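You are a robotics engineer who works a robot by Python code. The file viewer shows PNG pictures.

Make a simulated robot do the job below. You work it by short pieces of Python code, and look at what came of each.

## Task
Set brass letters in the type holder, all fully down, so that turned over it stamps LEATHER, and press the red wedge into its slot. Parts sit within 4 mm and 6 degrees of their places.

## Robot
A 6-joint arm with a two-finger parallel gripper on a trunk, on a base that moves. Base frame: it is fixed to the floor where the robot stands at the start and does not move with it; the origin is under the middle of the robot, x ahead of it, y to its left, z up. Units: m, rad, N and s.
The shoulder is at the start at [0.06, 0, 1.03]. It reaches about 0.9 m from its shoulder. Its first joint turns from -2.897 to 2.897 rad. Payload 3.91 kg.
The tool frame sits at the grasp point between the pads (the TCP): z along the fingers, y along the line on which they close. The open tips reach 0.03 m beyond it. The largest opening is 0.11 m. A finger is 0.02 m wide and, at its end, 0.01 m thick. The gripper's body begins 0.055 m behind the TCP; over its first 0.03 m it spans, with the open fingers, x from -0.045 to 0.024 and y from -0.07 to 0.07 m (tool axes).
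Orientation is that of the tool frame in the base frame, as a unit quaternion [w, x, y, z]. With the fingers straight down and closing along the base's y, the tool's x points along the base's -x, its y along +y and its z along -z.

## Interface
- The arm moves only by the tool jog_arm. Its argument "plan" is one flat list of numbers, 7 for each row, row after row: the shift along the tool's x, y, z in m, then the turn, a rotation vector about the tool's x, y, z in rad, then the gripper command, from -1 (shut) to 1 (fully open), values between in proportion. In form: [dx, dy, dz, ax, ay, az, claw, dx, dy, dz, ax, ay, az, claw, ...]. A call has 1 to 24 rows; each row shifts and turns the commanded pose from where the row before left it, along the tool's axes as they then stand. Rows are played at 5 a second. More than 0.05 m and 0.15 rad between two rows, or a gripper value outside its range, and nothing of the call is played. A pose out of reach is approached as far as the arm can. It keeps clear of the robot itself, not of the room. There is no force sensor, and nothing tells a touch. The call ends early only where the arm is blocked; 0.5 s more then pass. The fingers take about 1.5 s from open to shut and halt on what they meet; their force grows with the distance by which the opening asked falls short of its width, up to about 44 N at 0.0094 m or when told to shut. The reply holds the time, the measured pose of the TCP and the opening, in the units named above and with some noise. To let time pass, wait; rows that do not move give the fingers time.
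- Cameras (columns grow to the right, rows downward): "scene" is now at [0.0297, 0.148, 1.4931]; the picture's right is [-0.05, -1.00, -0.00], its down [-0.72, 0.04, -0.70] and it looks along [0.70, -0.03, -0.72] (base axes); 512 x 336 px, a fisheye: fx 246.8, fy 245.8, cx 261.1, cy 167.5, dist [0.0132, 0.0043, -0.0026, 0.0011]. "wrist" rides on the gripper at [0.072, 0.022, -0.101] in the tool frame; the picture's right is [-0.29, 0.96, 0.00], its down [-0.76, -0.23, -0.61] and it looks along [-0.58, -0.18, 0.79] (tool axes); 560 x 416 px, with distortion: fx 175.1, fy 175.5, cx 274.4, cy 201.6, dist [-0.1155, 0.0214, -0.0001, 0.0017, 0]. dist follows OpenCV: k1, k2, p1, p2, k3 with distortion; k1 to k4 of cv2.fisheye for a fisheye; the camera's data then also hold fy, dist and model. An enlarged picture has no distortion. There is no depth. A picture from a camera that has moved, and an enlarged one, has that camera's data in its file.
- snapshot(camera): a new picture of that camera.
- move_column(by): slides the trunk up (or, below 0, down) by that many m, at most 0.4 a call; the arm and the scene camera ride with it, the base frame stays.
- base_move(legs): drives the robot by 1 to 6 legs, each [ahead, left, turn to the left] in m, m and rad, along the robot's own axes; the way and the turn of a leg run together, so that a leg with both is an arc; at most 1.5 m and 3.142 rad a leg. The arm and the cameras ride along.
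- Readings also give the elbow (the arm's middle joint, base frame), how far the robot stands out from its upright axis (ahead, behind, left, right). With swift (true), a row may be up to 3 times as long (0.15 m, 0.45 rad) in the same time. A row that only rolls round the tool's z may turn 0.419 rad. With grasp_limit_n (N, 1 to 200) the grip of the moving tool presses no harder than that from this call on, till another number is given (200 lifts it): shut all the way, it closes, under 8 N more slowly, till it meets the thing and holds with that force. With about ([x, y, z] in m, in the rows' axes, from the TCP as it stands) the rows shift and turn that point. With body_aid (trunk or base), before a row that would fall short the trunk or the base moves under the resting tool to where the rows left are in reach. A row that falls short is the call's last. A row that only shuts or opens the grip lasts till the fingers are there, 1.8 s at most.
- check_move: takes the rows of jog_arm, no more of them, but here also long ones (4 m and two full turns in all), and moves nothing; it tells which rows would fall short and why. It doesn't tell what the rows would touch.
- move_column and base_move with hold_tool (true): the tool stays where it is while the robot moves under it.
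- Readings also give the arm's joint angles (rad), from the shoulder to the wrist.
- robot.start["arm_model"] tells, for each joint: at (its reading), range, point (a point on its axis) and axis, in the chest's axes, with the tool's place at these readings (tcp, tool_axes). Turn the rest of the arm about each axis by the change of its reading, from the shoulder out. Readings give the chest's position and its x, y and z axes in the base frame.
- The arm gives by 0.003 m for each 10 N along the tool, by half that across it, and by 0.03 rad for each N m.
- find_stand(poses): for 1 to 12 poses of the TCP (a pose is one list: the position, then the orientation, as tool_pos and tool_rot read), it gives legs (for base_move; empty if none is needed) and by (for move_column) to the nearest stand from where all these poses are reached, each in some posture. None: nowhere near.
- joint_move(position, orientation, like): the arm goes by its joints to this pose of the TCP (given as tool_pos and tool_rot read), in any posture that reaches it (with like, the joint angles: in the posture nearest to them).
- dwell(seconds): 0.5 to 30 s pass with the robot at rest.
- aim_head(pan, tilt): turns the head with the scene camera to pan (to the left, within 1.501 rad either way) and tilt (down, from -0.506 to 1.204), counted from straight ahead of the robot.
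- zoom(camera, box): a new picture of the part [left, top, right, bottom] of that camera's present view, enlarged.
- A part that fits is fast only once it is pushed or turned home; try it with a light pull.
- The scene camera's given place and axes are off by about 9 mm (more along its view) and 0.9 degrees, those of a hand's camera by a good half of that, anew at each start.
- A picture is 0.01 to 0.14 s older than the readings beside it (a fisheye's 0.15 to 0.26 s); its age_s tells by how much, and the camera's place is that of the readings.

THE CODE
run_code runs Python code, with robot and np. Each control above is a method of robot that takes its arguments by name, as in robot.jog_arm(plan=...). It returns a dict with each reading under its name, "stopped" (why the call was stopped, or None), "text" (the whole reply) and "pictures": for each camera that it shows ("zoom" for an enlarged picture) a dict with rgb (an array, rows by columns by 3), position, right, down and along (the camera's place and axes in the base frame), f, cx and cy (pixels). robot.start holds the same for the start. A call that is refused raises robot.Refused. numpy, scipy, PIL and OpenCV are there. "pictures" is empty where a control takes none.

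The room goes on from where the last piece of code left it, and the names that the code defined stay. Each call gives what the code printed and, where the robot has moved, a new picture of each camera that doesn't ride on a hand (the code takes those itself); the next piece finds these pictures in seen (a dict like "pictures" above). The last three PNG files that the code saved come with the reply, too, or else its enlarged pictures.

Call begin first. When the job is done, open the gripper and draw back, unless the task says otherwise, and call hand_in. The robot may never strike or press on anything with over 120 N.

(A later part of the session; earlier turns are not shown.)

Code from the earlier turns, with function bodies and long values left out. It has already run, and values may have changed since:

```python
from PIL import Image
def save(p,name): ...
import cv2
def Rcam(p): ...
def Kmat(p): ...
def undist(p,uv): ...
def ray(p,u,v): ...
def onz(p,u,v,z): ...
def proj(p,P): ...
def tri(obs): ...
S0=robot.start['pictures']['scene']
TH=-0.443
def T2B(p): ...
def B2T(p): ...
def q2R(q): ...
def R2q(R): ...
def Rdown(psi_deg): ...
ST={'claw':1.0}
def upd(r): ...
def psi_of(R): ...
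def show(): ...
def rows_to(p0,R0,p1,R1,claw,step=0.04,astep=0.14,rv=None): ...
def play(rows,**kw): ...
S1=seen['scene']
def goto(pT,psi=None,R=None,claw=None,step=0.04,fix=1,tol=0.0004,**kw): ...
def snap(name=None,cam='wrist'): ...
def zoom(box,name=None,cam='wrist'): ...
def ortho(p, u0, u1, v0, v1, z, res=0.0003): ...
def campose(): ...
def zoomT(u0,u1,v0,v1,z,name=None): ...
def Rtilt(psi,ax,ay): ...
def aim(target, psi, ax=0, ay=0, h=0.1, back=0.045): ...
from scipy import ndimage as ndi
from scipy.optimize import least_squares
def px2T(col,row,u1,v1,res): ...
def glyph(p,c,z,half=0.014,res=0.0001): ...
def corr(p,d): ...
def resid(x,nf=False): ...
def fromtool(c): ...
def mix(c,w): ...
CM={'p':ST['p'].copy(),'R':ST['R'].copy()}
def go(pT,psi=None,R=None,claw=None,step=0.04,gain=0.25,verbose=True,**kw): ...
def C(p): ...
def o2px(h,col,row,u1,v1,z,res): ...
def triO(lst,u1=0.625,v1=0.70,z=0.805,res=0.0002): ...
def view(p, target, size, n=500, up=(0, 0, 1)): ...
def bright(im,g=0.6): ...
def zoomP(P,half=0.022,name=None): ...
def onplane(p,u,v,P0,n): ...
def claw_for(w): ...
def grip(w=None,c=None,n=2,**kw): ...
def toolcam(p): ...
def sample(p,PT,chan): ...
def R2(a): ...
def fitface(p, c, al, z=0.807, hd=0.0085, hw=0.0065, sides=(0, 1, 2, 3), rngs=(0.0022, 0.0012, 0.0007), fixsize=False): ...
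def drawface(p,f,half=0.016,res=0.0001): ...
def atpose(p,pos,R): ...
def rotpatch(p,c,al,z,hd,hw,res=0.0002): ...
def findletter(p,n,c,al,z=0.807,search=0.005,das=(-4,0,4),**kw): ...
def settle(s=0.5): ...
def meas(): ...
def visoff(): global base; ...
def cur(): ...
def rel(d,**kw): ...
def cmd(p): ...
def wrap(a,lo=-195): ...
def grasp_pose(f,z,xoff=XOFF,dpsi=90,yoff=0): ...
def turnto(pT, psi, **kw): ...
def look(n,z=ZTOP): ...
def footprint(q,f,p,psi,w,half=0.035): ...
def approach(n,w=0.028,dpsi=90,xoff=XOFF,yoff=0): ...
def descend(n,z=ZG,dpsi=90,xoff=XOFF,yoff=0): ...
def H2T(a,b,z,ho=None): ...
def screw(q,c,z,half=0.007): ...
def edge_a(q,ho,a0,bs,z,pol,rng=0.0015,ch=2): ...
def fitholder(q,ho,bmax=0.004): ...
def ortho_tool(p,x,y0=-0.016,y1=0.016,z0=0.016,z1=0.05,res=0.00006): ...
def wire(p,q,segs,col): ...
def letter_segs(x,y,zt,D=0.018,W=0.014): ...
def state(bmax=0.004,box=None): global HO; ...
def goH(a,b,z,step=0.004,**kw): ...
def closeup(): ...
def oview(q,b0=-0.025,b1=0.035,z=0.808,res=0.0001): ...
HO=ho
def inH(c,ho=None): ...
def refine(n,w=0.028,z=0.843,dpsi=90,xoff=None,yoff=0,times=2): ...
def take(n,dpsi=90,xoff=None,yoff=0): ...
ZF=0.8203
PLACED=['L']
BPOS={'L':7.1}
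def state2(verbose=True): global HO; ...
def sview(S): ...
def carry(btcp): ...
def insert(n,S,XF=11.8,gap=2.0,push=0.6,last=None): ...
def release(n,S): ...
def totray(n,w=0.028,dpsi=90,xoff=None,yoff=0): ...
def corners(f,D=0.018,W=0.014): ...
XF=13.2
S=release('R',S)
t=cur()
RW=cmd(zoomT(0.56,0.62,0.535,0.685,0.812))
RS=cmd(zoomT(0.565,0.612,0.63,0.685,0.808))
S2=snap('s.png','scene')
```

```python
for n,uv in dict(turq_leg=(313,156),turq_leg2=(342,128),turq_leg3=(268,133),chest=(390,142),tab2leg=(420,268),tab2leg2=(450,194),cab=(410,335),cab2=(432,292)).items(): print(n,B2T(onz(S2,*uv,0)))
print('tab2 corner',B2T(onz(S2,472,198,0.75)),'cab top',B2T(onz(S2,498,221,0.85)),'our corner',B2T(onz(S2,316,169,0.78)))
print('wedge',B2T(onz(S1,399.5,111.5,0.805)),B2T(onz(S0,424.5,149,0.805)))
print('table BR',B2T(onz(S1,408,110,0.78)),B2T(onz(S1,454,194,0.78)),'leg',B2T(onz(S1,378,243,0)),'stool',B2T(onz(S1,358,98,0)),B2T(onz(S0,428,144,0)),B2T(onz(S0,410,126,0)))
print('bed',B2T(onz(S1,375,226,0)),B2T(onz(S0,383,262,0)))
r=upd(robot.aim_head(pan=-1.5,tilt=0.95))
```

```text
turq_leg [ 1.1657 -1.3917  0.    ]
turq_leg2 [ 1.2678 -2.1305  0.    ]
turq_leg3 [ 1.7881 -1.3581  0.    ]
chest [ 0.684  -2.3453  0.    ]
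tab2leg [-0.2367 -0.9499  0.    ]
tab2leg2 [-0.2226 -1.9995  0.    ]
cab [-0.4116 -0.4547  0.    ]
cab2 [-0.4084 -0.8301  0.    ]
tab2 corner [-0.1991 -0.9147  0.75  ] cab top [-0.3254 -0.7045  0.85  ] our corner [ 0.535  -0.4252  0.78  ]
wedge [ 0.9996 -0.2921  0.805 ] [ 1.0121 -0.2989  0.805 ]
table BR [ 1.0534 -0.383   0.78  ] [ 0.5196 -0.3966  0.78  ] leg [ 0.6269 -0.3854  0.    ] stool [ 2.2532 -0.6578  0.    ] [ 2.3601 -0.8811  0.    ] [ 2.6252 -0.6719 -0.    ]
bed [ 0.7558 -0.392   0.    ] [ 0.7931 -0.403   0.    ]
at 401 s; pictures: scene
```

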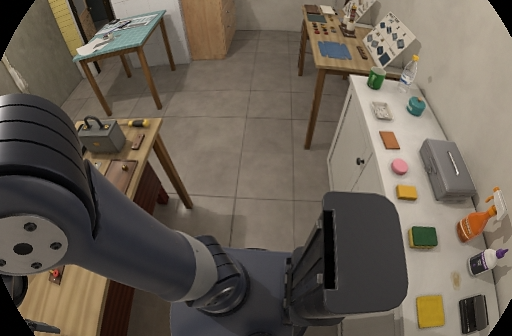

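```python
def basepose():
    x,y,h=ST['r']['robot x, y, heading']; return B2T([x,y,0])[:2],h-TH
def drive(pts):
    p,h=basepose(); legs=[]
    for u,v,hd in pts:
        d=R2(-h)@(np.array([u,v])-p); dh=np.radians(hd)-h
        if np.linalg.norm(d)>0.004: legs.append([float(d[0]),float(d[1]),0.0])
        if abs(dh)>0.01: legs.append([0.0,0.0,float(dh)]); h+=dh
        p=np.array([u,v])
    r=upd(robot.base_move(legs=legs)); CM['p']=ST['p'].copy();CM['R']=ST['R'].copy()
    p,h=basepose(); print('base',p,np.degrees(h),r['stopped'],r['stands out']); show(); return r
go([0.42,0.25,1.08],psi=0)
r=drive([(0.12,-0.05,0),(0.13,-0.56,0)])
r=upd(robot.aim_head(pan=-0.5,tilt=0.95))
```

```text
t 403.1 to [0.42 0.25 1.08] err mm [-2.5 -1.2  0. ] deg [ 0.14 -0.09  0.2 ] open 0.0895 q7 0.0
base [ 0.1291 -0.5619] 0.5729577951308238 None [0.386, 0.296, 0.296, 0.296]
t 407.8 T [ 0.4723 -0.5536  1.0794] ypr [ 0.78 -0.06  0.25] open 0.0895 q [-0.002, -0.026, 0.0, 1.834, 0.003, 1.33, 0.002] chestz 1.0292
at 409 s; pictures: scene
```

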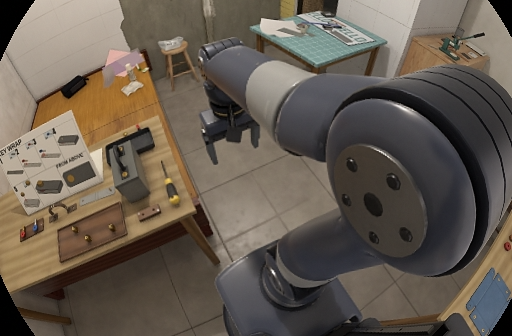

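```python
r=drive([(0.40,-0.83,0),(0.85,-0.83,90)])
r=upd(robot.aim_head(pan=-0.3,tilt=0.95)); S3=snap(None,'scene')
uv=proj(S3,T2B([1.0,-0.295,0.79]))[0]; print(uv)
z=zoom([uv[0]-25,uv[1]-25,uv[0]+25,uv[1]+25],'z1.png','scene')
```

```text
base [ 0.8512 -0.8339] 89.72519071748692 None [0.386, 0.296, 0.296, 0.296]
t 418.2 T [ 0.8464 -0.4889  1.0789] ypr [89.65 -0.18  0.29] open 0.0895 q [-0.003, -0.026, 0.0, 1.834, 0.003, 1.33, 0.002] chestz 1.0297
[291.6494 148.448 ]
at 419 s; pictures: scene, z1.png
```

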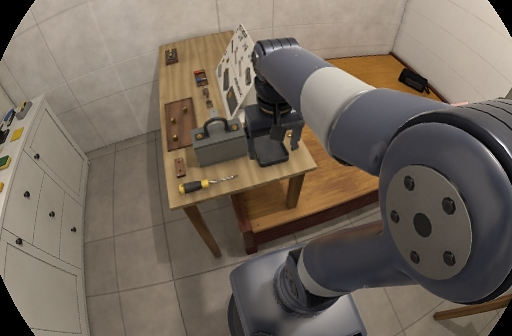

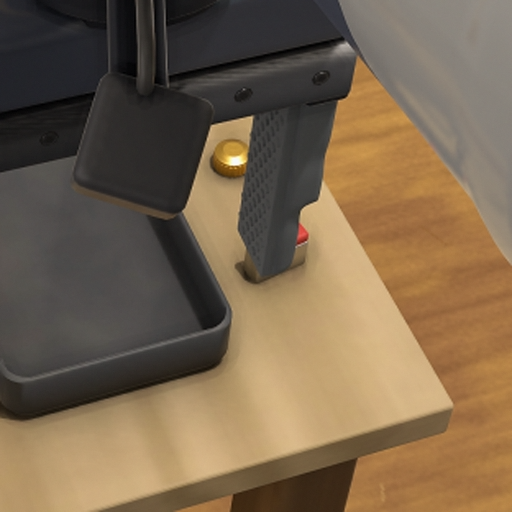

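```python
go([0.99,-0.40,1.0],psi=90,gain=0.5); go([1.0,-0.33,0.93],psi=90,gain=0.33); go([1.0,-0.32,0.90],psi=90); settle()
snap('w.png'); WG=[C(zoomP([1.0,-0.295,0.795],0.05,'z1.png'))]
```

```text
t 421.4 to [ 0.99 -0.4   1.  ] err mm [-0.4 -2.6  1.2] deg [ 0.07 -0.32 -0.19] open 0.0895 q7 -0.368
t 422.5 to [ 1.   -0.33  0.93] err mm [ 2.1 -1.1 -2.3] deg [-0.28 -0.23 -0.19] open 0.0895 q7 -0.333
t 423.1 to [ 1.   -0.32  0.9 ] err mm [ 0.1  0.9 -1.5] deg [-0.18 -0.29 -0.19] open 0.0895 q7 -0.321
at 424 s; pictures: scene, w.png, z1.png
```

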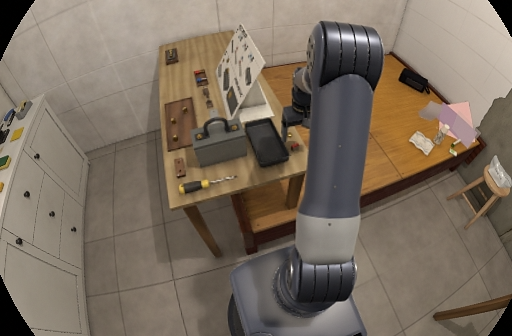

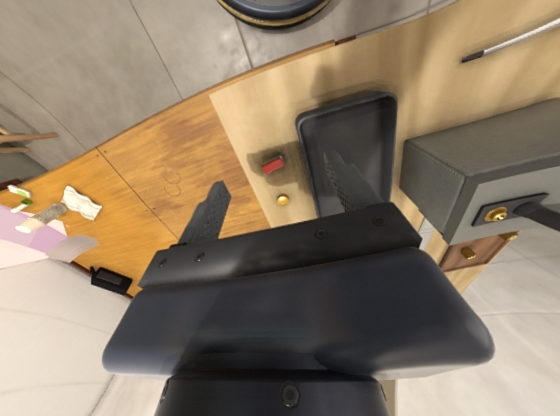

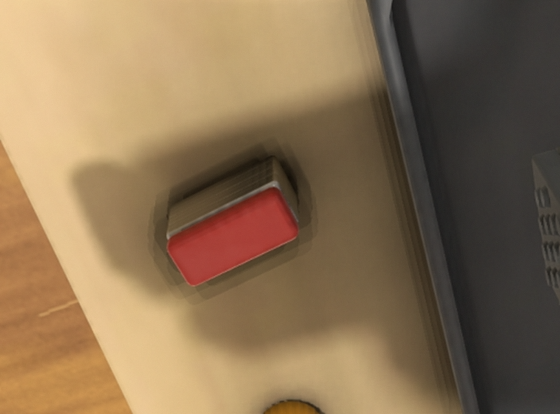

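```python
PW=[1.0,-0.295,0.795]
for p,psi in [([1.0,-0.25,0.875],90),([1.03,-0.33,0.875],90),([1.03,-0.30,0.875],178),([0.965,-0.27,0.88],178)]:
    go(p,psi=psi,claw=claw_for(0.09)); settle(); WG.append(C(zoomP(PW,0.036)))
vs=[view(w,PW,0.06,480,up=(0,0.3,1)) for w in WG]
l=[bright(v['rgb'],0.7) for v in vs]+[np.zeros((480,480,3),np.uint8)]
Image.fromarray(np.vstack([np.hstack(l[:3]),np.hstack(l[3:6])])).save('o.png')
```

```text
t 424.4 to [ 1.    -0.25   0.875] err mm [ 0.6  1.8 -0.6] deg [-0.23  0.28 -0.1 ] open 0.0895 q7 -0.288
t 425.9 to [ 1.03  -0.33   0.875] err mm [0.  0.8 1.3] deg [ 0.12  0.19 -0.19] open 0.0895 q7 -0.398
t 428.9 to [ 1.03  -0.3    0.875] err mm [-0.9  1.6  1.2] deg [-0.27  0.18  0.2 ] open 0.0895 q7 -1.909
t 430.3 to [ 0.965 -0.27   0.88 ] err mm [-1.3 -0.8 -1. ] deg [-0.25  0.07 -0.05] open 0.0895 q7 -1.763
at 431 s; pictures: scene, o.png
```

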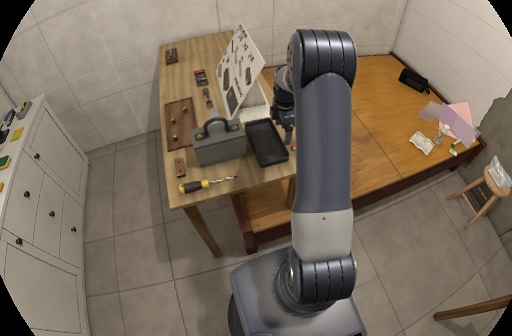

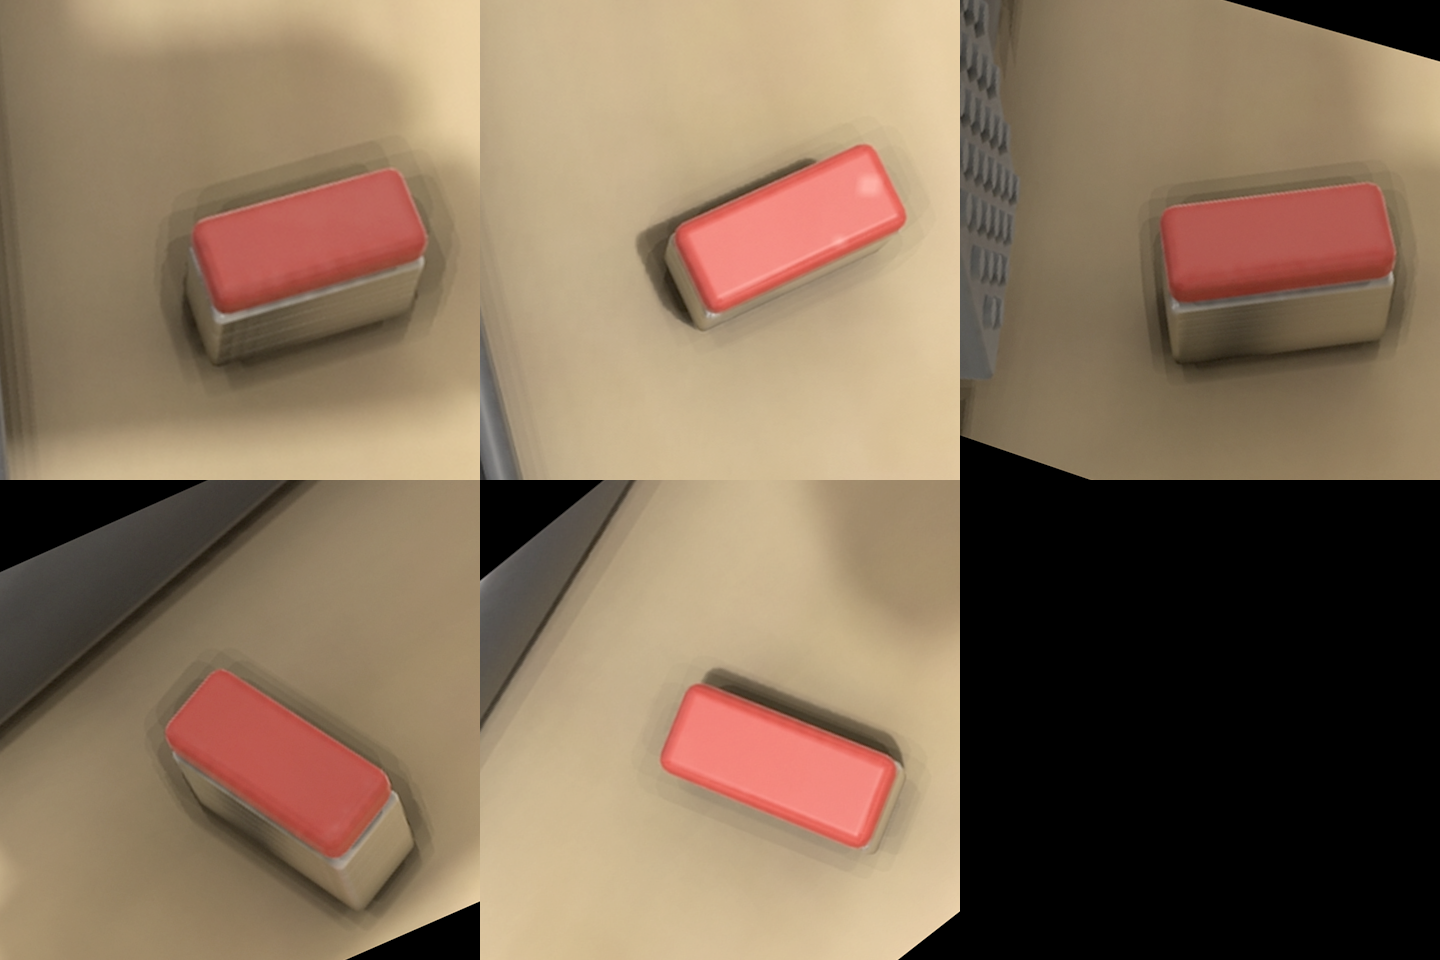

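```python
def redmask(rgb):
    a=rgb.astype(float); return ndi.binary_fill_holes(ndi.binary_opening((a[...,0]>1.6*a[...,1])&(a[...,0]>1.6*a[...,2])&(a[...,0]>50),iterations=2))
obs=[]
for v in vs:
    m=redmask(v['rgb']); r_,c_=ndi.center_of_mass(m); obs.append((v,c_,r_))
X,e=tri(obs); WC=B2T(X); print('cap centre',WC,e)
for w in (WG[1],WG[4]):
    im=ortho(w,WC[0]-0.025,WC[0]+0.025,WC[1]-0.025,WC[1]+0.025,WC[2],0.00005); m=redmask(im)
    (cx,cy),(a,b),an=cv2.minAreaRect(np.argwhere(m)[:,::-1].astype(np.float32)); print(px2T(cx,cy,WC[0]+0.025,WC[1]+0.025,0.00005),a*0.05,b*0.05,an)
pts=[(0,(-1,-1,1),(217,317)),(0,(1,-1,1),(424,260)),(0,(-1,-1,0),(217,365)),(0,(1,-1,0),(412,312)),(0,(-1,1,1),(187,251)),(0,(-1,1,0),(186,297)),
(2,(-1,-1,1),(212,305)),(2,(1,-1,1),(434,276)),(2,(-1,-1,0),(217,363)),(2,(1,-1,0),(422,339)),
(3,(1,-1,1),(340,386)),(3,(1,-1,0),(360,431)),(3,(1,1,1),(399,314)),(3,(1,1,0),(415,362)),(3,(-1,-1,1),(173,274)),(3,(-1,-1,0),(202,326))]
def rs(x):
    o=[]
    for i,(a,b,t),uv in pts:
        P=np.r_[x[:2]+R2(x[2])@np.array([a*x[3]/2,b*x[4]/2]),x[5]+t*x[6]]; o+=list(proj(vs[i],T2B(P))[0]-uv)
    return np.array(o)
so=least_squares(rs,[WC[0],WC[1],0,0.028,0.011,0.779,0.02],x_scale=0.001); print(so.x,np.degrees(so.x[2]),np.sqrt((so.fun**2).mean()))
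Image.fromarray(bright(ortho(WG[0],0.94,1.06,-0.36,-0.23,0.80,0.0002))).save('o.png')
```

```text
cap centre [ 1.0089 -0.2957  0.7956] [0.0008, 0.0002, 0.0007, 0.0005, 0.0005]
[ 1.0089 -0.2955] 28.5172119140625 12.581147003173829 79.61113739013672
[ 1.0091 -0.2958] 28.467587280273438 12.450106048583985 79.4847183227539
[ 1.0087 -0.2961  0.2089  0.0275  0.0109  0.7772  0.0159] 11.968399060004872 4.418234053461174
at 431 s; pictures: o.png
```

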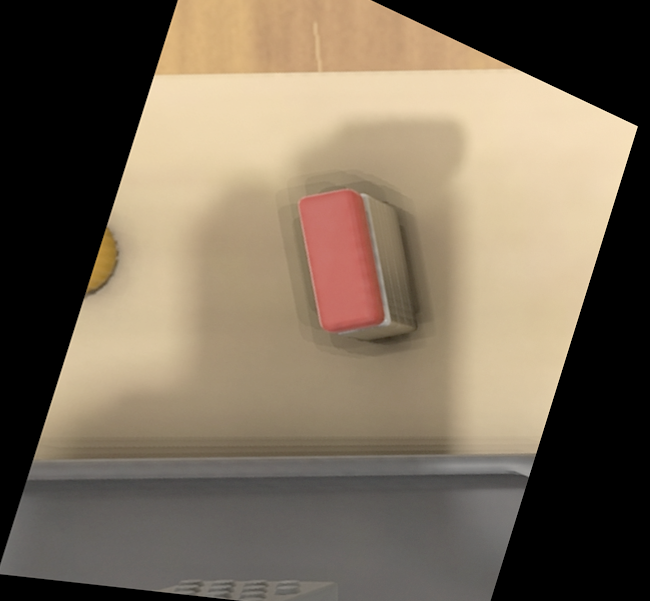

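```python
WD=dict(c=WC[:2].copy(),al=10.5); WX=0.002
def findwedge(q,c,z):
    im=ortho(q,c[0]-0.025,c[0]+0.025,c[1]-0.025,c[1]+0.025,z,0.00005); m=redmask(im)
    lab,k=ndi.label(m); m=lab==1+np.argmax(ndi.sum(m,lab,range(1,k+1)))
    box=cv2.boxPoints(cv2.minAreaRect(np.argwhere(m)[:,::-1].astype(np.float32)))
    P=np.array([px2T(x,y,c[0]+0.025,c[1]+0.025,0.00005) for x,y in box]); e1=P[1]-P[0];e2=P[2]-P[1]
    if np.linalg.norm(e1)<np.linalg.norm(e2): e1,e2=e2,e1
    return dict(c=P.mean(0),al=(np.degrees(np.arctan2(e1[1],e1[0]))+90)%180-90,hd=np.linalg.norm(e1)/2,hw=np.linalg.norm(e2)/2,z=z)
p,psi=grasp_pose(WD,0.875,WX); go(p,psi=psi,claw=claw_for(0.044)); p[2]=0.845; go(p,psi=psi)
for z in (0.838,0.835,0.835):
    settle(); q=cmd(zoomP([*WD['c'],0.79],0.032)); WD=findwedge(q,WD['c'],0.7956); p,psi=grasp_pose(WD,z,WX)
    print(WD,((p-cur())*1e3).round(2)); go(p,psi=psi,gain=0,verbose=False)
Image.fromarray(np.hstack([footprint(q,WD,p,psi,0.044),cv2.resize(bright(q['rgb']),(754,560))])).save('o.png')
```

```text
t 433.1 to [ 1.0085 -0.2937  0.875 ] err mm [ 1.  -0.3  0.1] deg [ 0.05 -0.15 -0.23] open 0.0455 q7 -0.51
t 433.9 to [ 1.0085 -0.2937  0.845 ] err mm [-0.9  0.9  1.3] deg [-0.1   0.05 -0.07] open 0.044 q7 -0.506
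{'c': array([ 1.0097, -0.2958]), 'al': np.float64(10.53570660476737), 'hd': np.float64(0.014328090357354212), 'hw': np.float64(0.00670543334575568), 'z': 0.7956} [ 1.06 -0.37 -7.33]
{'c': array([ 1.0086, -0.2963]), 'al': np.float64(10.602610134517846), 'hd': np.float64(0.014262487957060529), 'hw': np.float64(0.006702423313186366), 'z': 0.7956} [-1.16 -0.47 -3.  ]
{'c': array([ 1.0085, -0.2966]), 'al': np.float64(10.62819757179443), 'hd': np.float64(0.014331147008029527), 'hw': np.float64(0.006729088136711528), 'z': 0.7956} [-0.05 -0.26  0.  ]
at 437 s; pictures: scene, o.png
```

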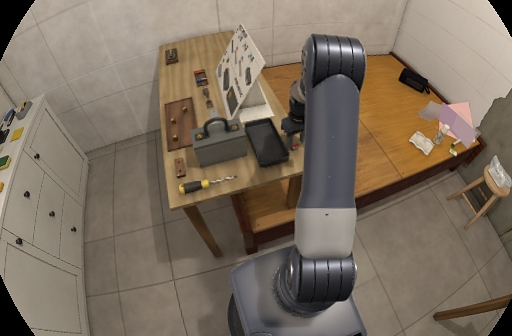

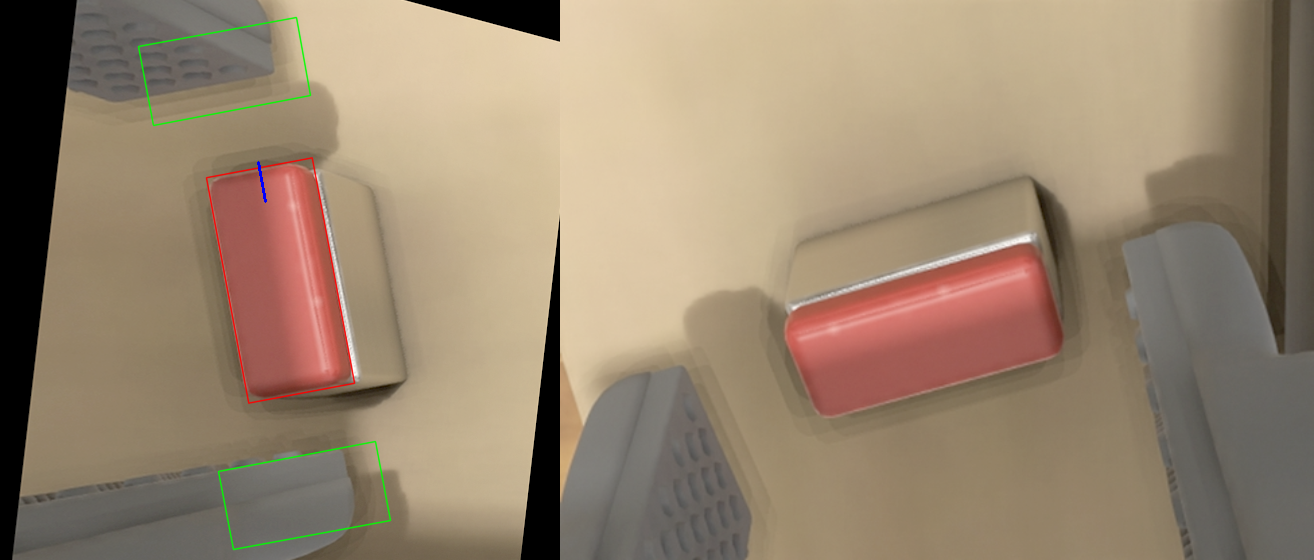

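```python
p,psi=grasp_pose(WD,0.8205,WX); go(p,psi=psi,gain=0,step=0.007); settle(); z0=zoom([214,115,334,205]); ZW0=cmd(z0); PW0=(cur(),ST['p'][2])
grip(c=-1,grasp_limit_n=25); settle(); print(ST['r']['opening']); z1=zoom([214,115,334,205])
rel([0,0,10],step=0.005,verbose=False); rel([0,0,50],step=0.02); settle(); z3=zoom([214,115,334,205]); print(ST['r']['opening'])
cu=zoom([230,125,320,192]); CUW=cu
l=[bright(z['rgb']) for z in (z0,z1,z3,cu)]
Image.fromarray(np.vstack([np.hstack(l[:2]),np.hstack(l[2:])])).save('o.png')
Image.fromarray(ortho_tool(cu,WX+0.006,-0.022,0.022,0.012,0.05,0.00005)).save('o2.png')
```

```text
t 438.4 to [ 1.0081 -0.2946  0.8205] err mm [0.6 0.3 2. ] deg [ 0.05 -0.15  0.37] open 0.044 q7 -0.515
0.027
t 443.1 to [ 1.0081 -0.2946  0.8805] err mm [-1.4 -1.4 -0. ] deg [ 0.3  -0.41  0.21] open 0.027 q7 -0.511
0.027
at 444 s; pictures: scene, o.png, o2.png
```

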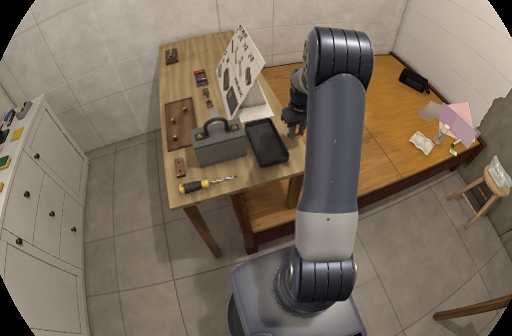

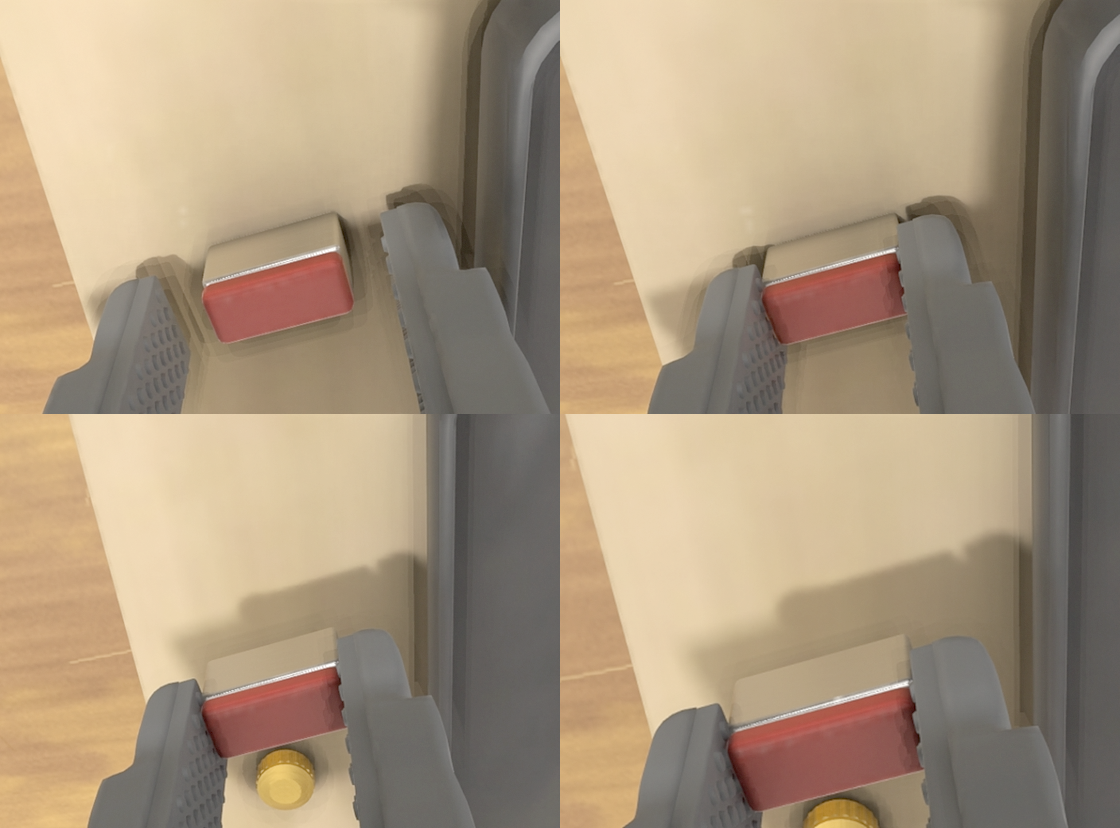

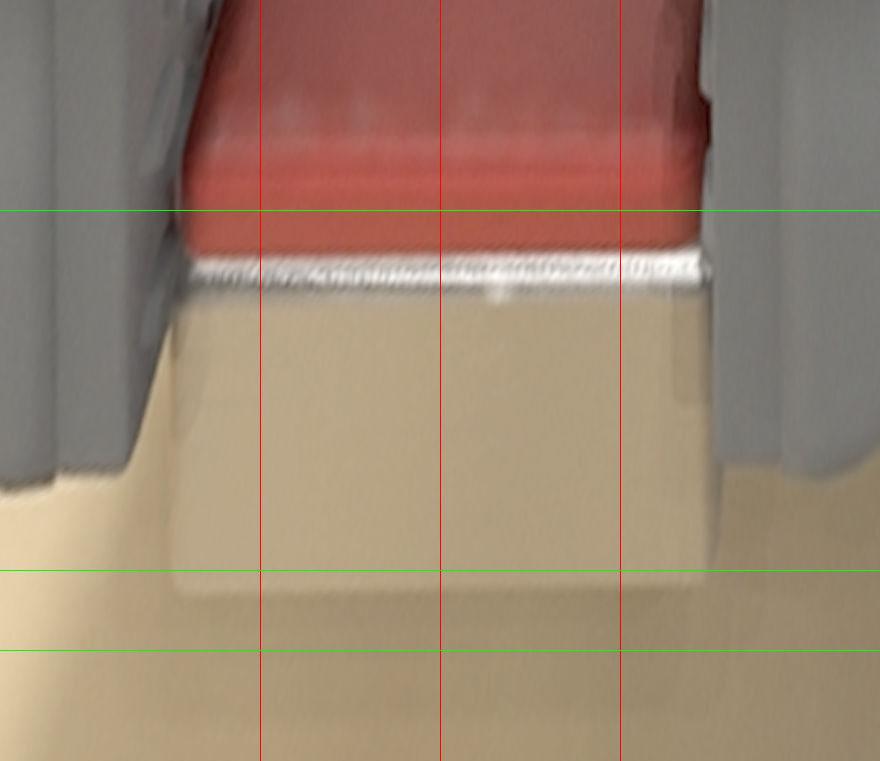

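```python
go([1.0,-0.32,1.0],psi=95,verbose=False); go([0.85,-0.49,1.08],psi=90)
r=drive([(0.85,-0.83,0),(0.40,-0.83,0),(0.13,-0.56,0)])
r=upd(robot.aim_head(pan=0.6,tilt=0.9))
```

```text
t 446.7 to [ 0.85 -0.49  1.08] err mm [ 1.2 -3.1 -2.5] deg [-0.06 -0.1   0.22] open 0.027 q7 -0.021
base [ 0.12  -0.562] 0.6875493541569885 None [0.385, 0.296, 0.296, 0.296]
t 455.6 T [ 0.4567 -0.5592  1.0783] ypr [ 1.03  0.09 -0.14] open 0.027 q [0.01, -0.028, 0.0, 1.84, -0.002, 1.33, -0.021] chestz 1.031
at 457 s; pictures: scene
```

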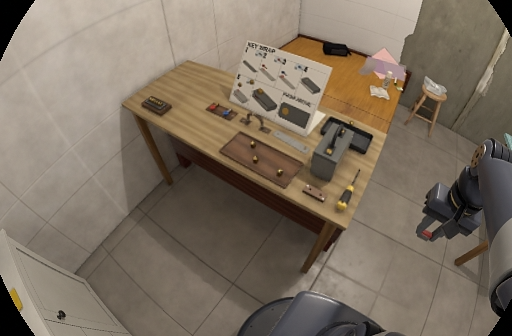

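```python
r=drive([(0.11,-0.05,0),(0.11,0.42,0)])
r=upd(robot.aim_head(pan=0.1,tilt=0.95))
go(H2T(0,0.10,1.0),psi=-30,gain=0.5); go(H2T(0,0.10,0.93),psi=-89,gain=0.33); go(H2T(0,0.1045,0.89),psi=-89); go(H2T(0,0.1045,0.878),psi=-89); settle()
ZH=cmd(zoomT(0.555,0.625,0.63,0.71,0.808,'z1.png'))
Image.fromarray(bright(ortho(ZH,0.555,0.625,0.63,0.71,0.808,0.00008),0.8)).save('o.png')
```

```text
base [0.1112 0.4332] -0.40107045659157664 None [0.384, 0.296, 0.296, 0.296]
t 463.1 T [0.4494 0.4256 1.0786] ypr [ 0.31  0.11 -0.02] open 0.027 q [0.01, -0.028, 0.0, 1.84, -0.002, 1.33, -0.021] chestz 1.0297
t 466.3 to [0.5867 0.6552 1.    ] err mm [ 0.6  2.7 -0.4] deg [ 0.    0.11 -0.05] open 0.027 q7 1.026
t 469.0 to [0.5867 0.6552 0.93  ] err mm [ 0.7 -2.3  0.3] deg [ 0.04 -0.16  0.05] open 0.027 q7 2.047
t 469.9 to [0.5867 0.6597 0.89  ] err mm [-1.6 -1.1 -1.9] deg [ 0.04 -0.16  0.05] open 0.027 q7 2.058
t 470.4 to [0.5867 0.6597 0.878 ] err mm [ 1.  -1.3 -1.5] deg [ 0.04 -0.16  0.05] open 0.027 q7 2.056
at 471 s; pictures: scene, z1.png, o.png
```

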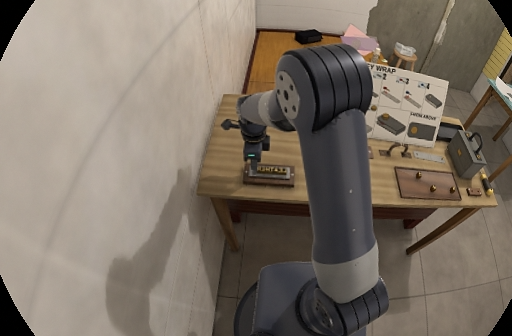

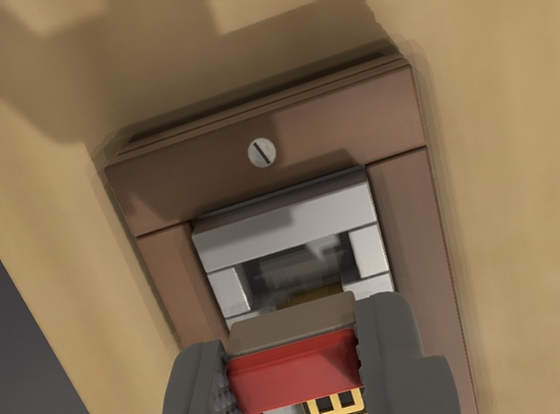

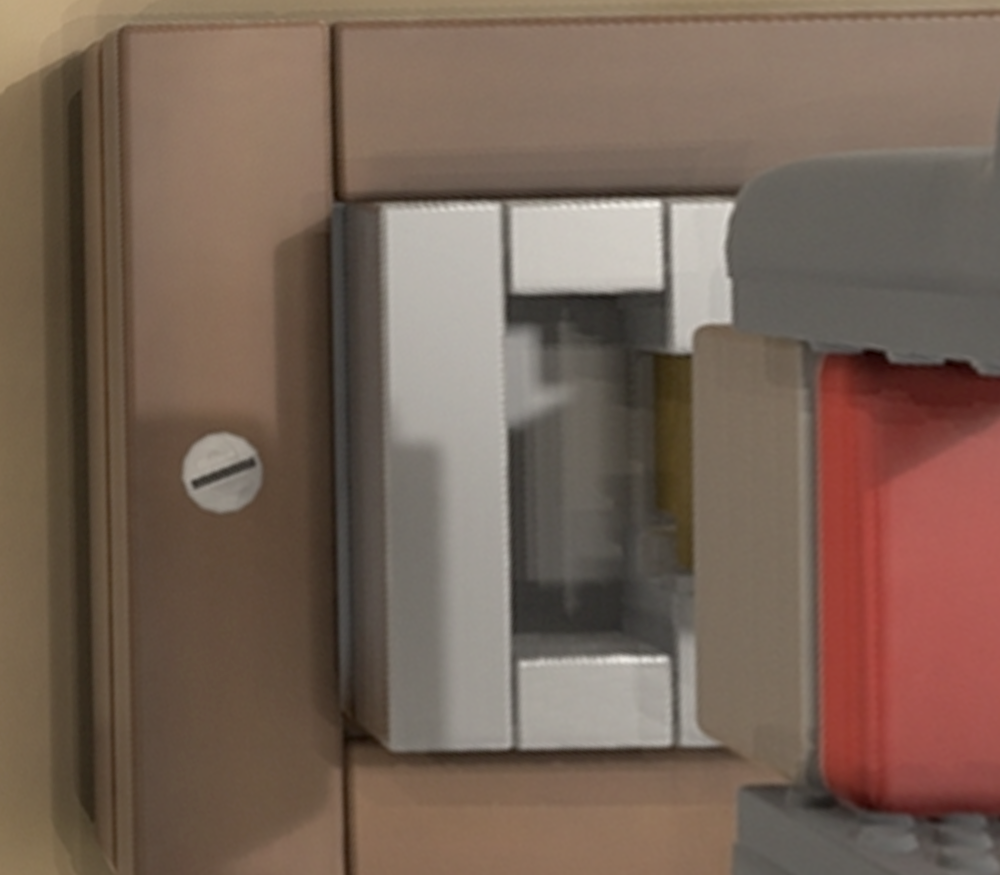

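```python
SL=dict(c=np.array([0.5871,0.6629]),al=1.1)
from scipy.stats import theilslopes
def seam(q,ho,b0,aa,rng=0.0015):
    bs=np.arange(b0-rng,b0+rng,0.00002)
    v=sample(q,np.array([[H2T(a,b,0.808,ho) for b in bs] for a in aa]),q['rgb'][...,1].astype(float))
    return bs[np.argmin(ndi.gaussian_filter1d(np.nanmean(v,0),3))]
def sstate(verbose=True):
    global SL
    settle(); q=cmd(zoomT(SL['c'][0]-0.027,SL['c'][0]+0.027,SL['c'][1]-0.012,SL['c'][1]+0.034,0.808)); ho=dict(SL); bs=np.arange(0.0075,0.0155,0.0005)
    for rng in (0.002,0.0008):
        m1=np.median(edge_a(q,ho,0.022,bs,0.808,-1,rng=rng)[0]);m2=np.median(edge_a(q,ho,-0.022,bs,0.808,1,rng=rng)[0]); ho['c']=H2T((m1+m2)/2,0,0,ho)[:2]
    dz=(q['position'][2]-0.808)*(1-0.044/(m1-m2)); q2=dict(q); q2['position']=q['position']-np.array([0,0,dz])
    m1=np.median(edge_a(q2,ho,0.022,bs,0.808,-1,rng=0.001)[0]);m2=np.median(edge_a(q2,ho,-0.022,bs,0.808,1,rng=0.001)[0]); ho['c']=H2T((m1+m2)/2,0,0,ho)[:2]
    s1=seam(q2,ho,0.0065,np.arange(0.016,0.021,0.0005),0.003);s2=seam(q2,ho,0.0065,np.arange(-0.021,-0.016,0.0005),0.003)
    ho['c']=H2T(0,(s1+s2)/2-0.0065,0,ho)[:2]; SL=ho
    sc,dia=screw(q2,H2T(0,0.0265,0,ho)[:2],0.799)
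    t=inH(cur(),SL); S=dict(q=q2,t=t,z=cur()[2]-dz,dz=dz)
    if verbose: print('TCP a,b',t.round(2),'z cmd %.4f vis %.4f read %.4f'%(cur()[2],S['z'],ST['p'][2]),'seam yaw',round(np.degrees((s1-s2)/0.037),2),'screw',inH(sc,SL).round(2),round(dia,2),'open',ST['r']['opening'])
    return S
def goS(a,b,z,step=0.003,dpsi=0,**kw): return go(H2T(a/1000,b/1000,z,SL),psi=-90+SL['al']+dpsi,gain=0,step=step,verbose=False,**kw)
def slview(S,res=0.00007): return bright(ortho(S['q'],SL['c'][0]-0.024,SL['c'][0]+0.024,SL['c'][1]-0.020,SL['c'][1]+0.020,0.808,res),0.7)[:680,:570]
def headview(size=0.06,n=680):
    p=snap(None,'scene'); P=[*SL['c'],0.815]; uv=proj(p,T2B(P))[0]; z=zoom([uv[0]-21,uv[1]-21,uv[0]+21,uv[1]+21],None,'scene'); return bright(view(z,P,size,n)['rgb'],0.7)
S=sstate(); goS(0,-1.6,0.860+S['dz'],0.01); S=sstate(); goS(0,-1.6,0.8525+S['dz']); S=sstate()
Image.fromarray(np.hstack([slview(S),headview(0.09)])).save('o.png')
```

```text
TCP a,b [-0.34 -3.35] z cmd 0.8776 vis 0.8777 read 0.8769 seam yaw -0.06 screw [-0.49 27.43] 6.59 open 0.027
TCP a,b [-1.   -1.57] z cmd 0.8599 vis 0.8600 read 0.8601 seam yaw -0.15 screw [-0.52 27.37] 6.58 open 0.027
TCP a,b [ 0.34 -2.02] z cmd 0.8524 vis 0.8525 read 0.8528 seam yaw -0.06 screw [-0.57 27.36] 6.57 open 0.027
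at 474 s; pictures: scene, o.png
```

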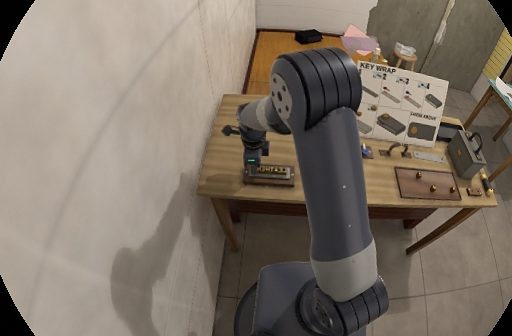

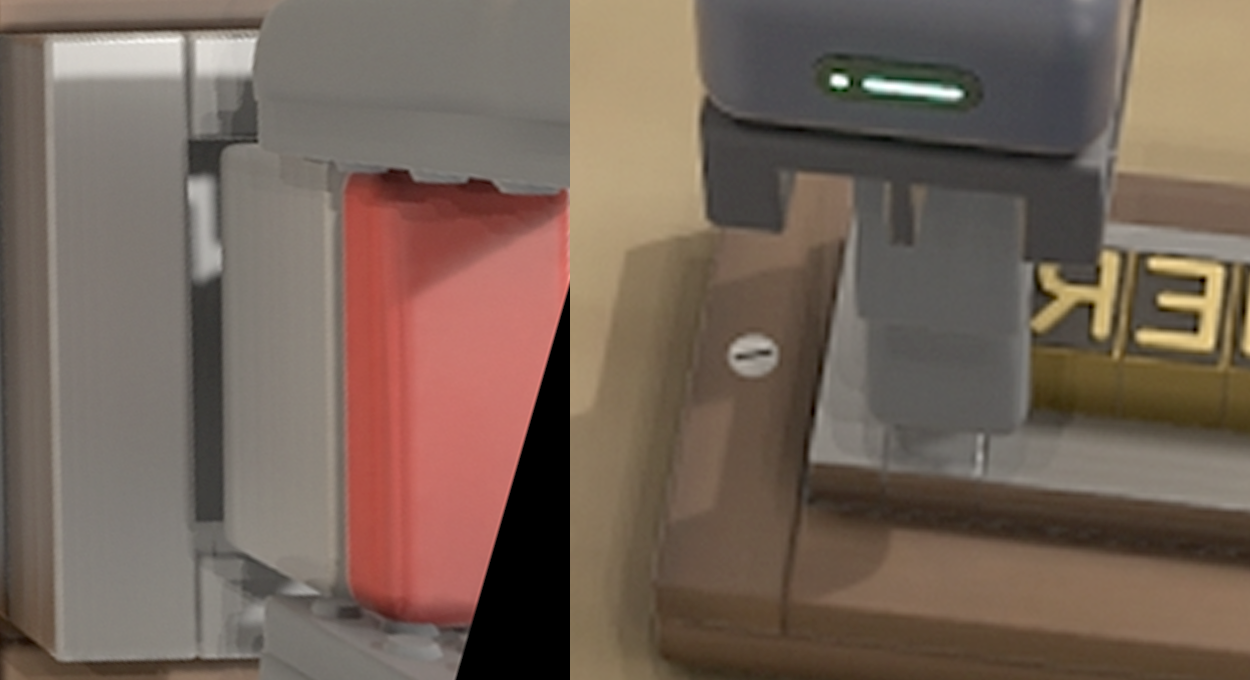

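```python
for k in range(4):
    goS(-0.05,-1.4,0.8513+S['dz'],dpsi=0.3); S=sstate()
    if abs(S['t'][0]+0.05)<0.25 and abs(S['t'][1]+1.4)<0.25: break
Image.fromarray(slview(S,0.00007)).save('o.png')
```

```text
TCP a,b [0.11 0.3 ] z cmd 0.8512 vis 0.8509 read 0.8500 seam yaw 3.84 screw [-0.46 28.83] 6.57 open 0.027
TCP a,b [ 0.41 -0.56] z cmd 0.8516 vis 0.8509 read 0.8522 seam yaw 6.69 screw [-0.48 29.64] 6.6 open 0.027
TCP a,b [ 0.21 -0.59] z cmd 0.8520 vis 0.8510 read 0.8523 seam yaw 6.78 screw [-0.49 29.64] 6.6 open 0.027
TCP a,b [ 0.15 -0.65] z cmd 0.8522 vis 0.8513 read 0.8525 seam yaw 6.97 screw [-0.48 29.67] 6.58 open 0.027
at 478 s; pictures: scene, o.png
```

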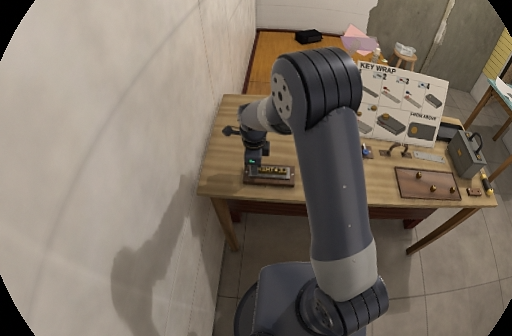

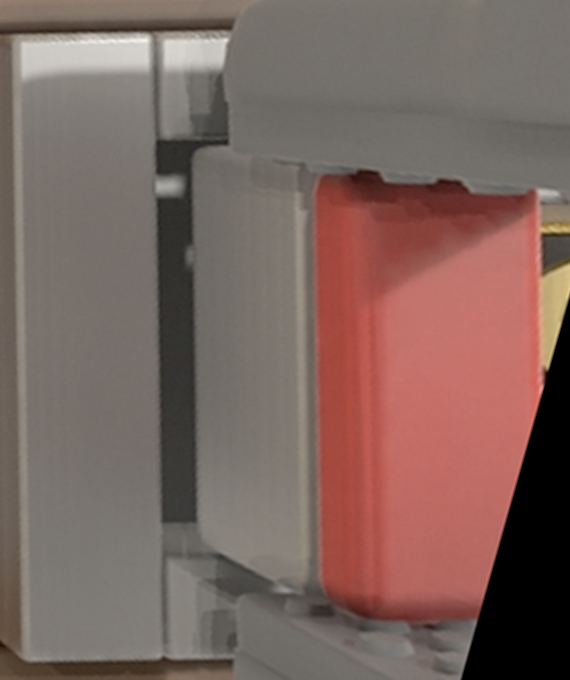

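```python
def sstate(verbose=True):
    global SL
    settle(); q=cmd(zoomT(SL['c'][0]-0.027,SL['c'][0]+0.027,SL['c'][1]-0.016,SL['c'][1]+0.037,0.808)); ho=dict(SL)
    sc,dia=screw(q,H2T(0,0.02736,0,ho)[:2],0.799); ho['c']=H2T(0,inH(sc,ho)[1]/1000-0.02736,0,ho)[:2]
    bs=np.arange(0.0075,0.0155,0.0005)
    for rng in (0.002,0.0008):
        m1=np.median(edge_a(q,ho,0.022,bs,0.808,-1,rng=rng)[0]);m2=np.median(edge_a(q,ho,-0.022,bs,0.808,1,rng=rng)[0]); ho['c']=H2T((m1+m2)/2,0,0,ho)[:2]
    dz=(q['position'][2]-0.808)*(1-0.044/(m1-m2)); q2=dict(q); q2['position']=q['position']-np.array([0,0,dz])
    m1=np.median(edge_a(q2,ho,0.022,bs,0.808,-1,rng=0.001)[0]);m2=np.median(edge_a(q2,ho,-0.022,bs,0.808,1,rng=0.001)[0]); ho['c']=H2T((m1+m2)/2,0,0,ho)[:2]
    sc,dia=screw(q2,H2T(0,0.02736,0,ho)[:2],0.799); ho['c']=H2T(0,inH(sc,ho)[1]/1000-0.02736,0,ho)[:2]; SL=ho
    t=inH(cur(),SL); S=dict(q=q2,t=t,z=cur()[2]-dz,dz=dz)
    if verbose: print('TCP a,b',t.round(2),'z cmd %.4f vis %.4f read %.4f'%(cur()[2],S['z'],ST['p'][2]),'screw',inH(sc,SL).round(2),round(dia,2),'open',ST['r']['opening'],'cmd',cur())
    return S
S=sstate(); i0=slview(S)
rel([-0.2,2.2,-0.6],verbose=False); S=sstate(); i1=slview(S)
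cu=zoom([230,125,320,192])
Image.fromarray(np.hstack([i0,i1])).save('o.png')
Image.fromarray(np.hstack([ortho_tool(c_,WX+0.006,-0.018,0.018,0.012,0.05,0.00006) for c_ in (CUW,cu)])).save('o2.png')
```

```text
TCP a,b [ 0.13 -3.03] z cmd 0.8522 vis 0.8515 read 0.8527 screw [-0.47 27.36] 6.58 open 0.027 cmd [0.587  0.6583 0.8522]
TCP a,b [-0.15 -2.44] z cmd 0.8516 vis 0.8517 read 0.8516 screw [-0.43 27.36] 6.58 open 0.027 cmd [0.5868 0.6605 0.8516]
at 479 s; pictures: scene, o.png, o2.png
```

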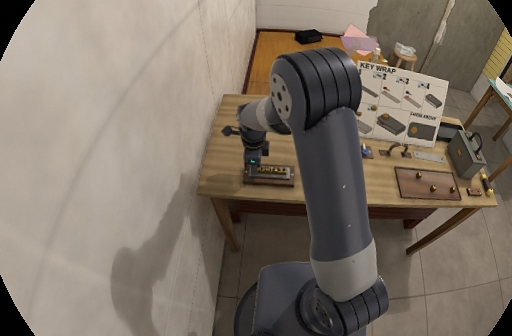

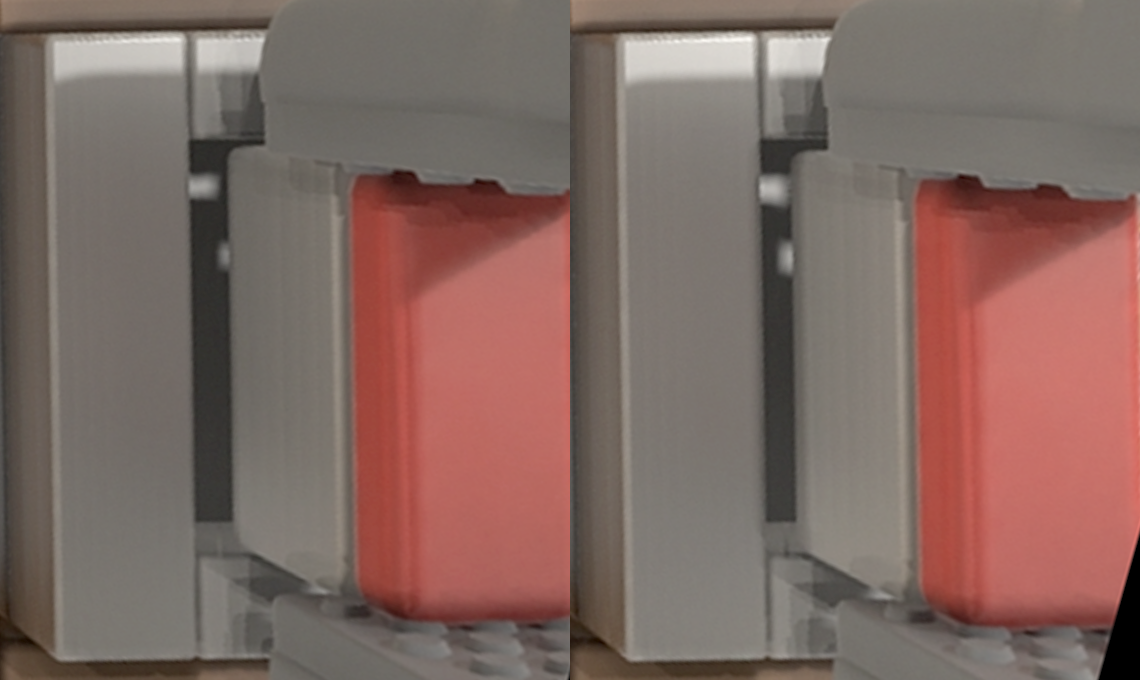

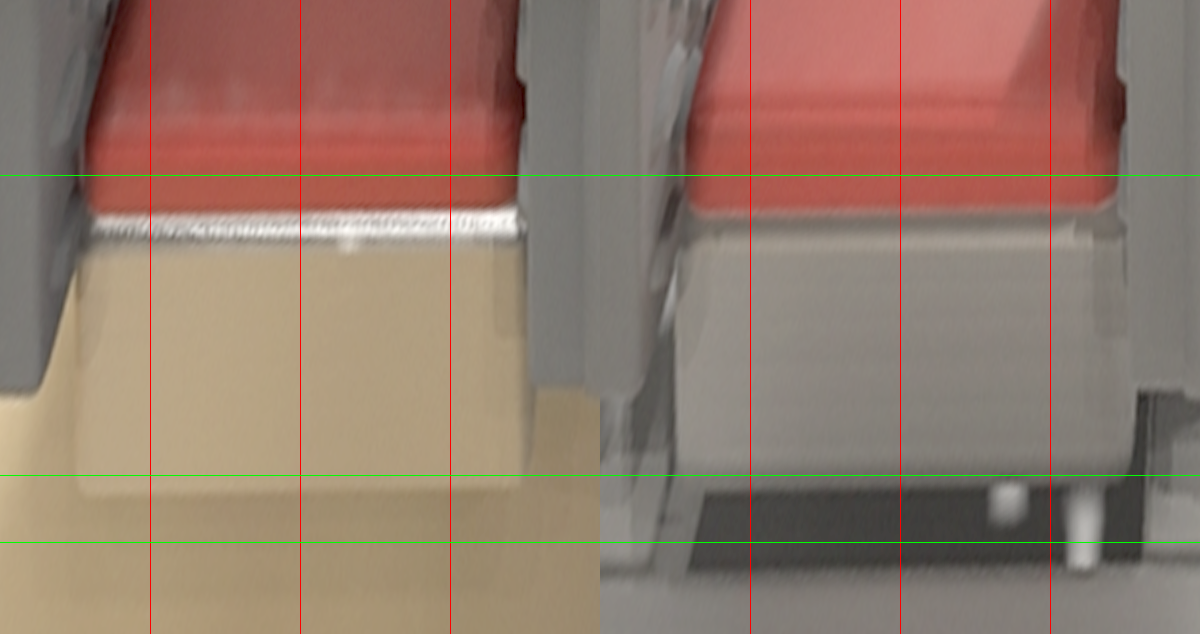

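```python
l=[]
for z in (0.8495,0.847,0.8445):
    goS(0.0,-2.1,z,step=0.0015,dpsi=0.3); S=sstate(); l.append(slview(S))
    if S['z']-z>0.0017: print('lagging'); break
Image.fromarray(np.hstack(l)).save('o.png')
```

```text
TCP a,b [ 0.16 -1.74] z cmd 0.8495 vis 0.8496 read 0.8492 screw [-0.46 27.36] 6.57 open 0.027 cmd [0.5869 0.6609 0.8495]
TCP a,b [-0.09 -1.61] z cmd 0.8470 vis 0.8476 read 0.8475 screw [-0.44 27.36] 6.56 open 0.027 cmd [0.5868 0.6605 0.847 ]
TCP a,b [ 0.34 -1.68] z cmd 0.8445 vis 0.8456 read 0.8457 screw [-0.49 27.36] 6.57 open 0.027 cmd [0.5869 0.66   0.8445]
at 483 s; pictures: scene, o.png
```

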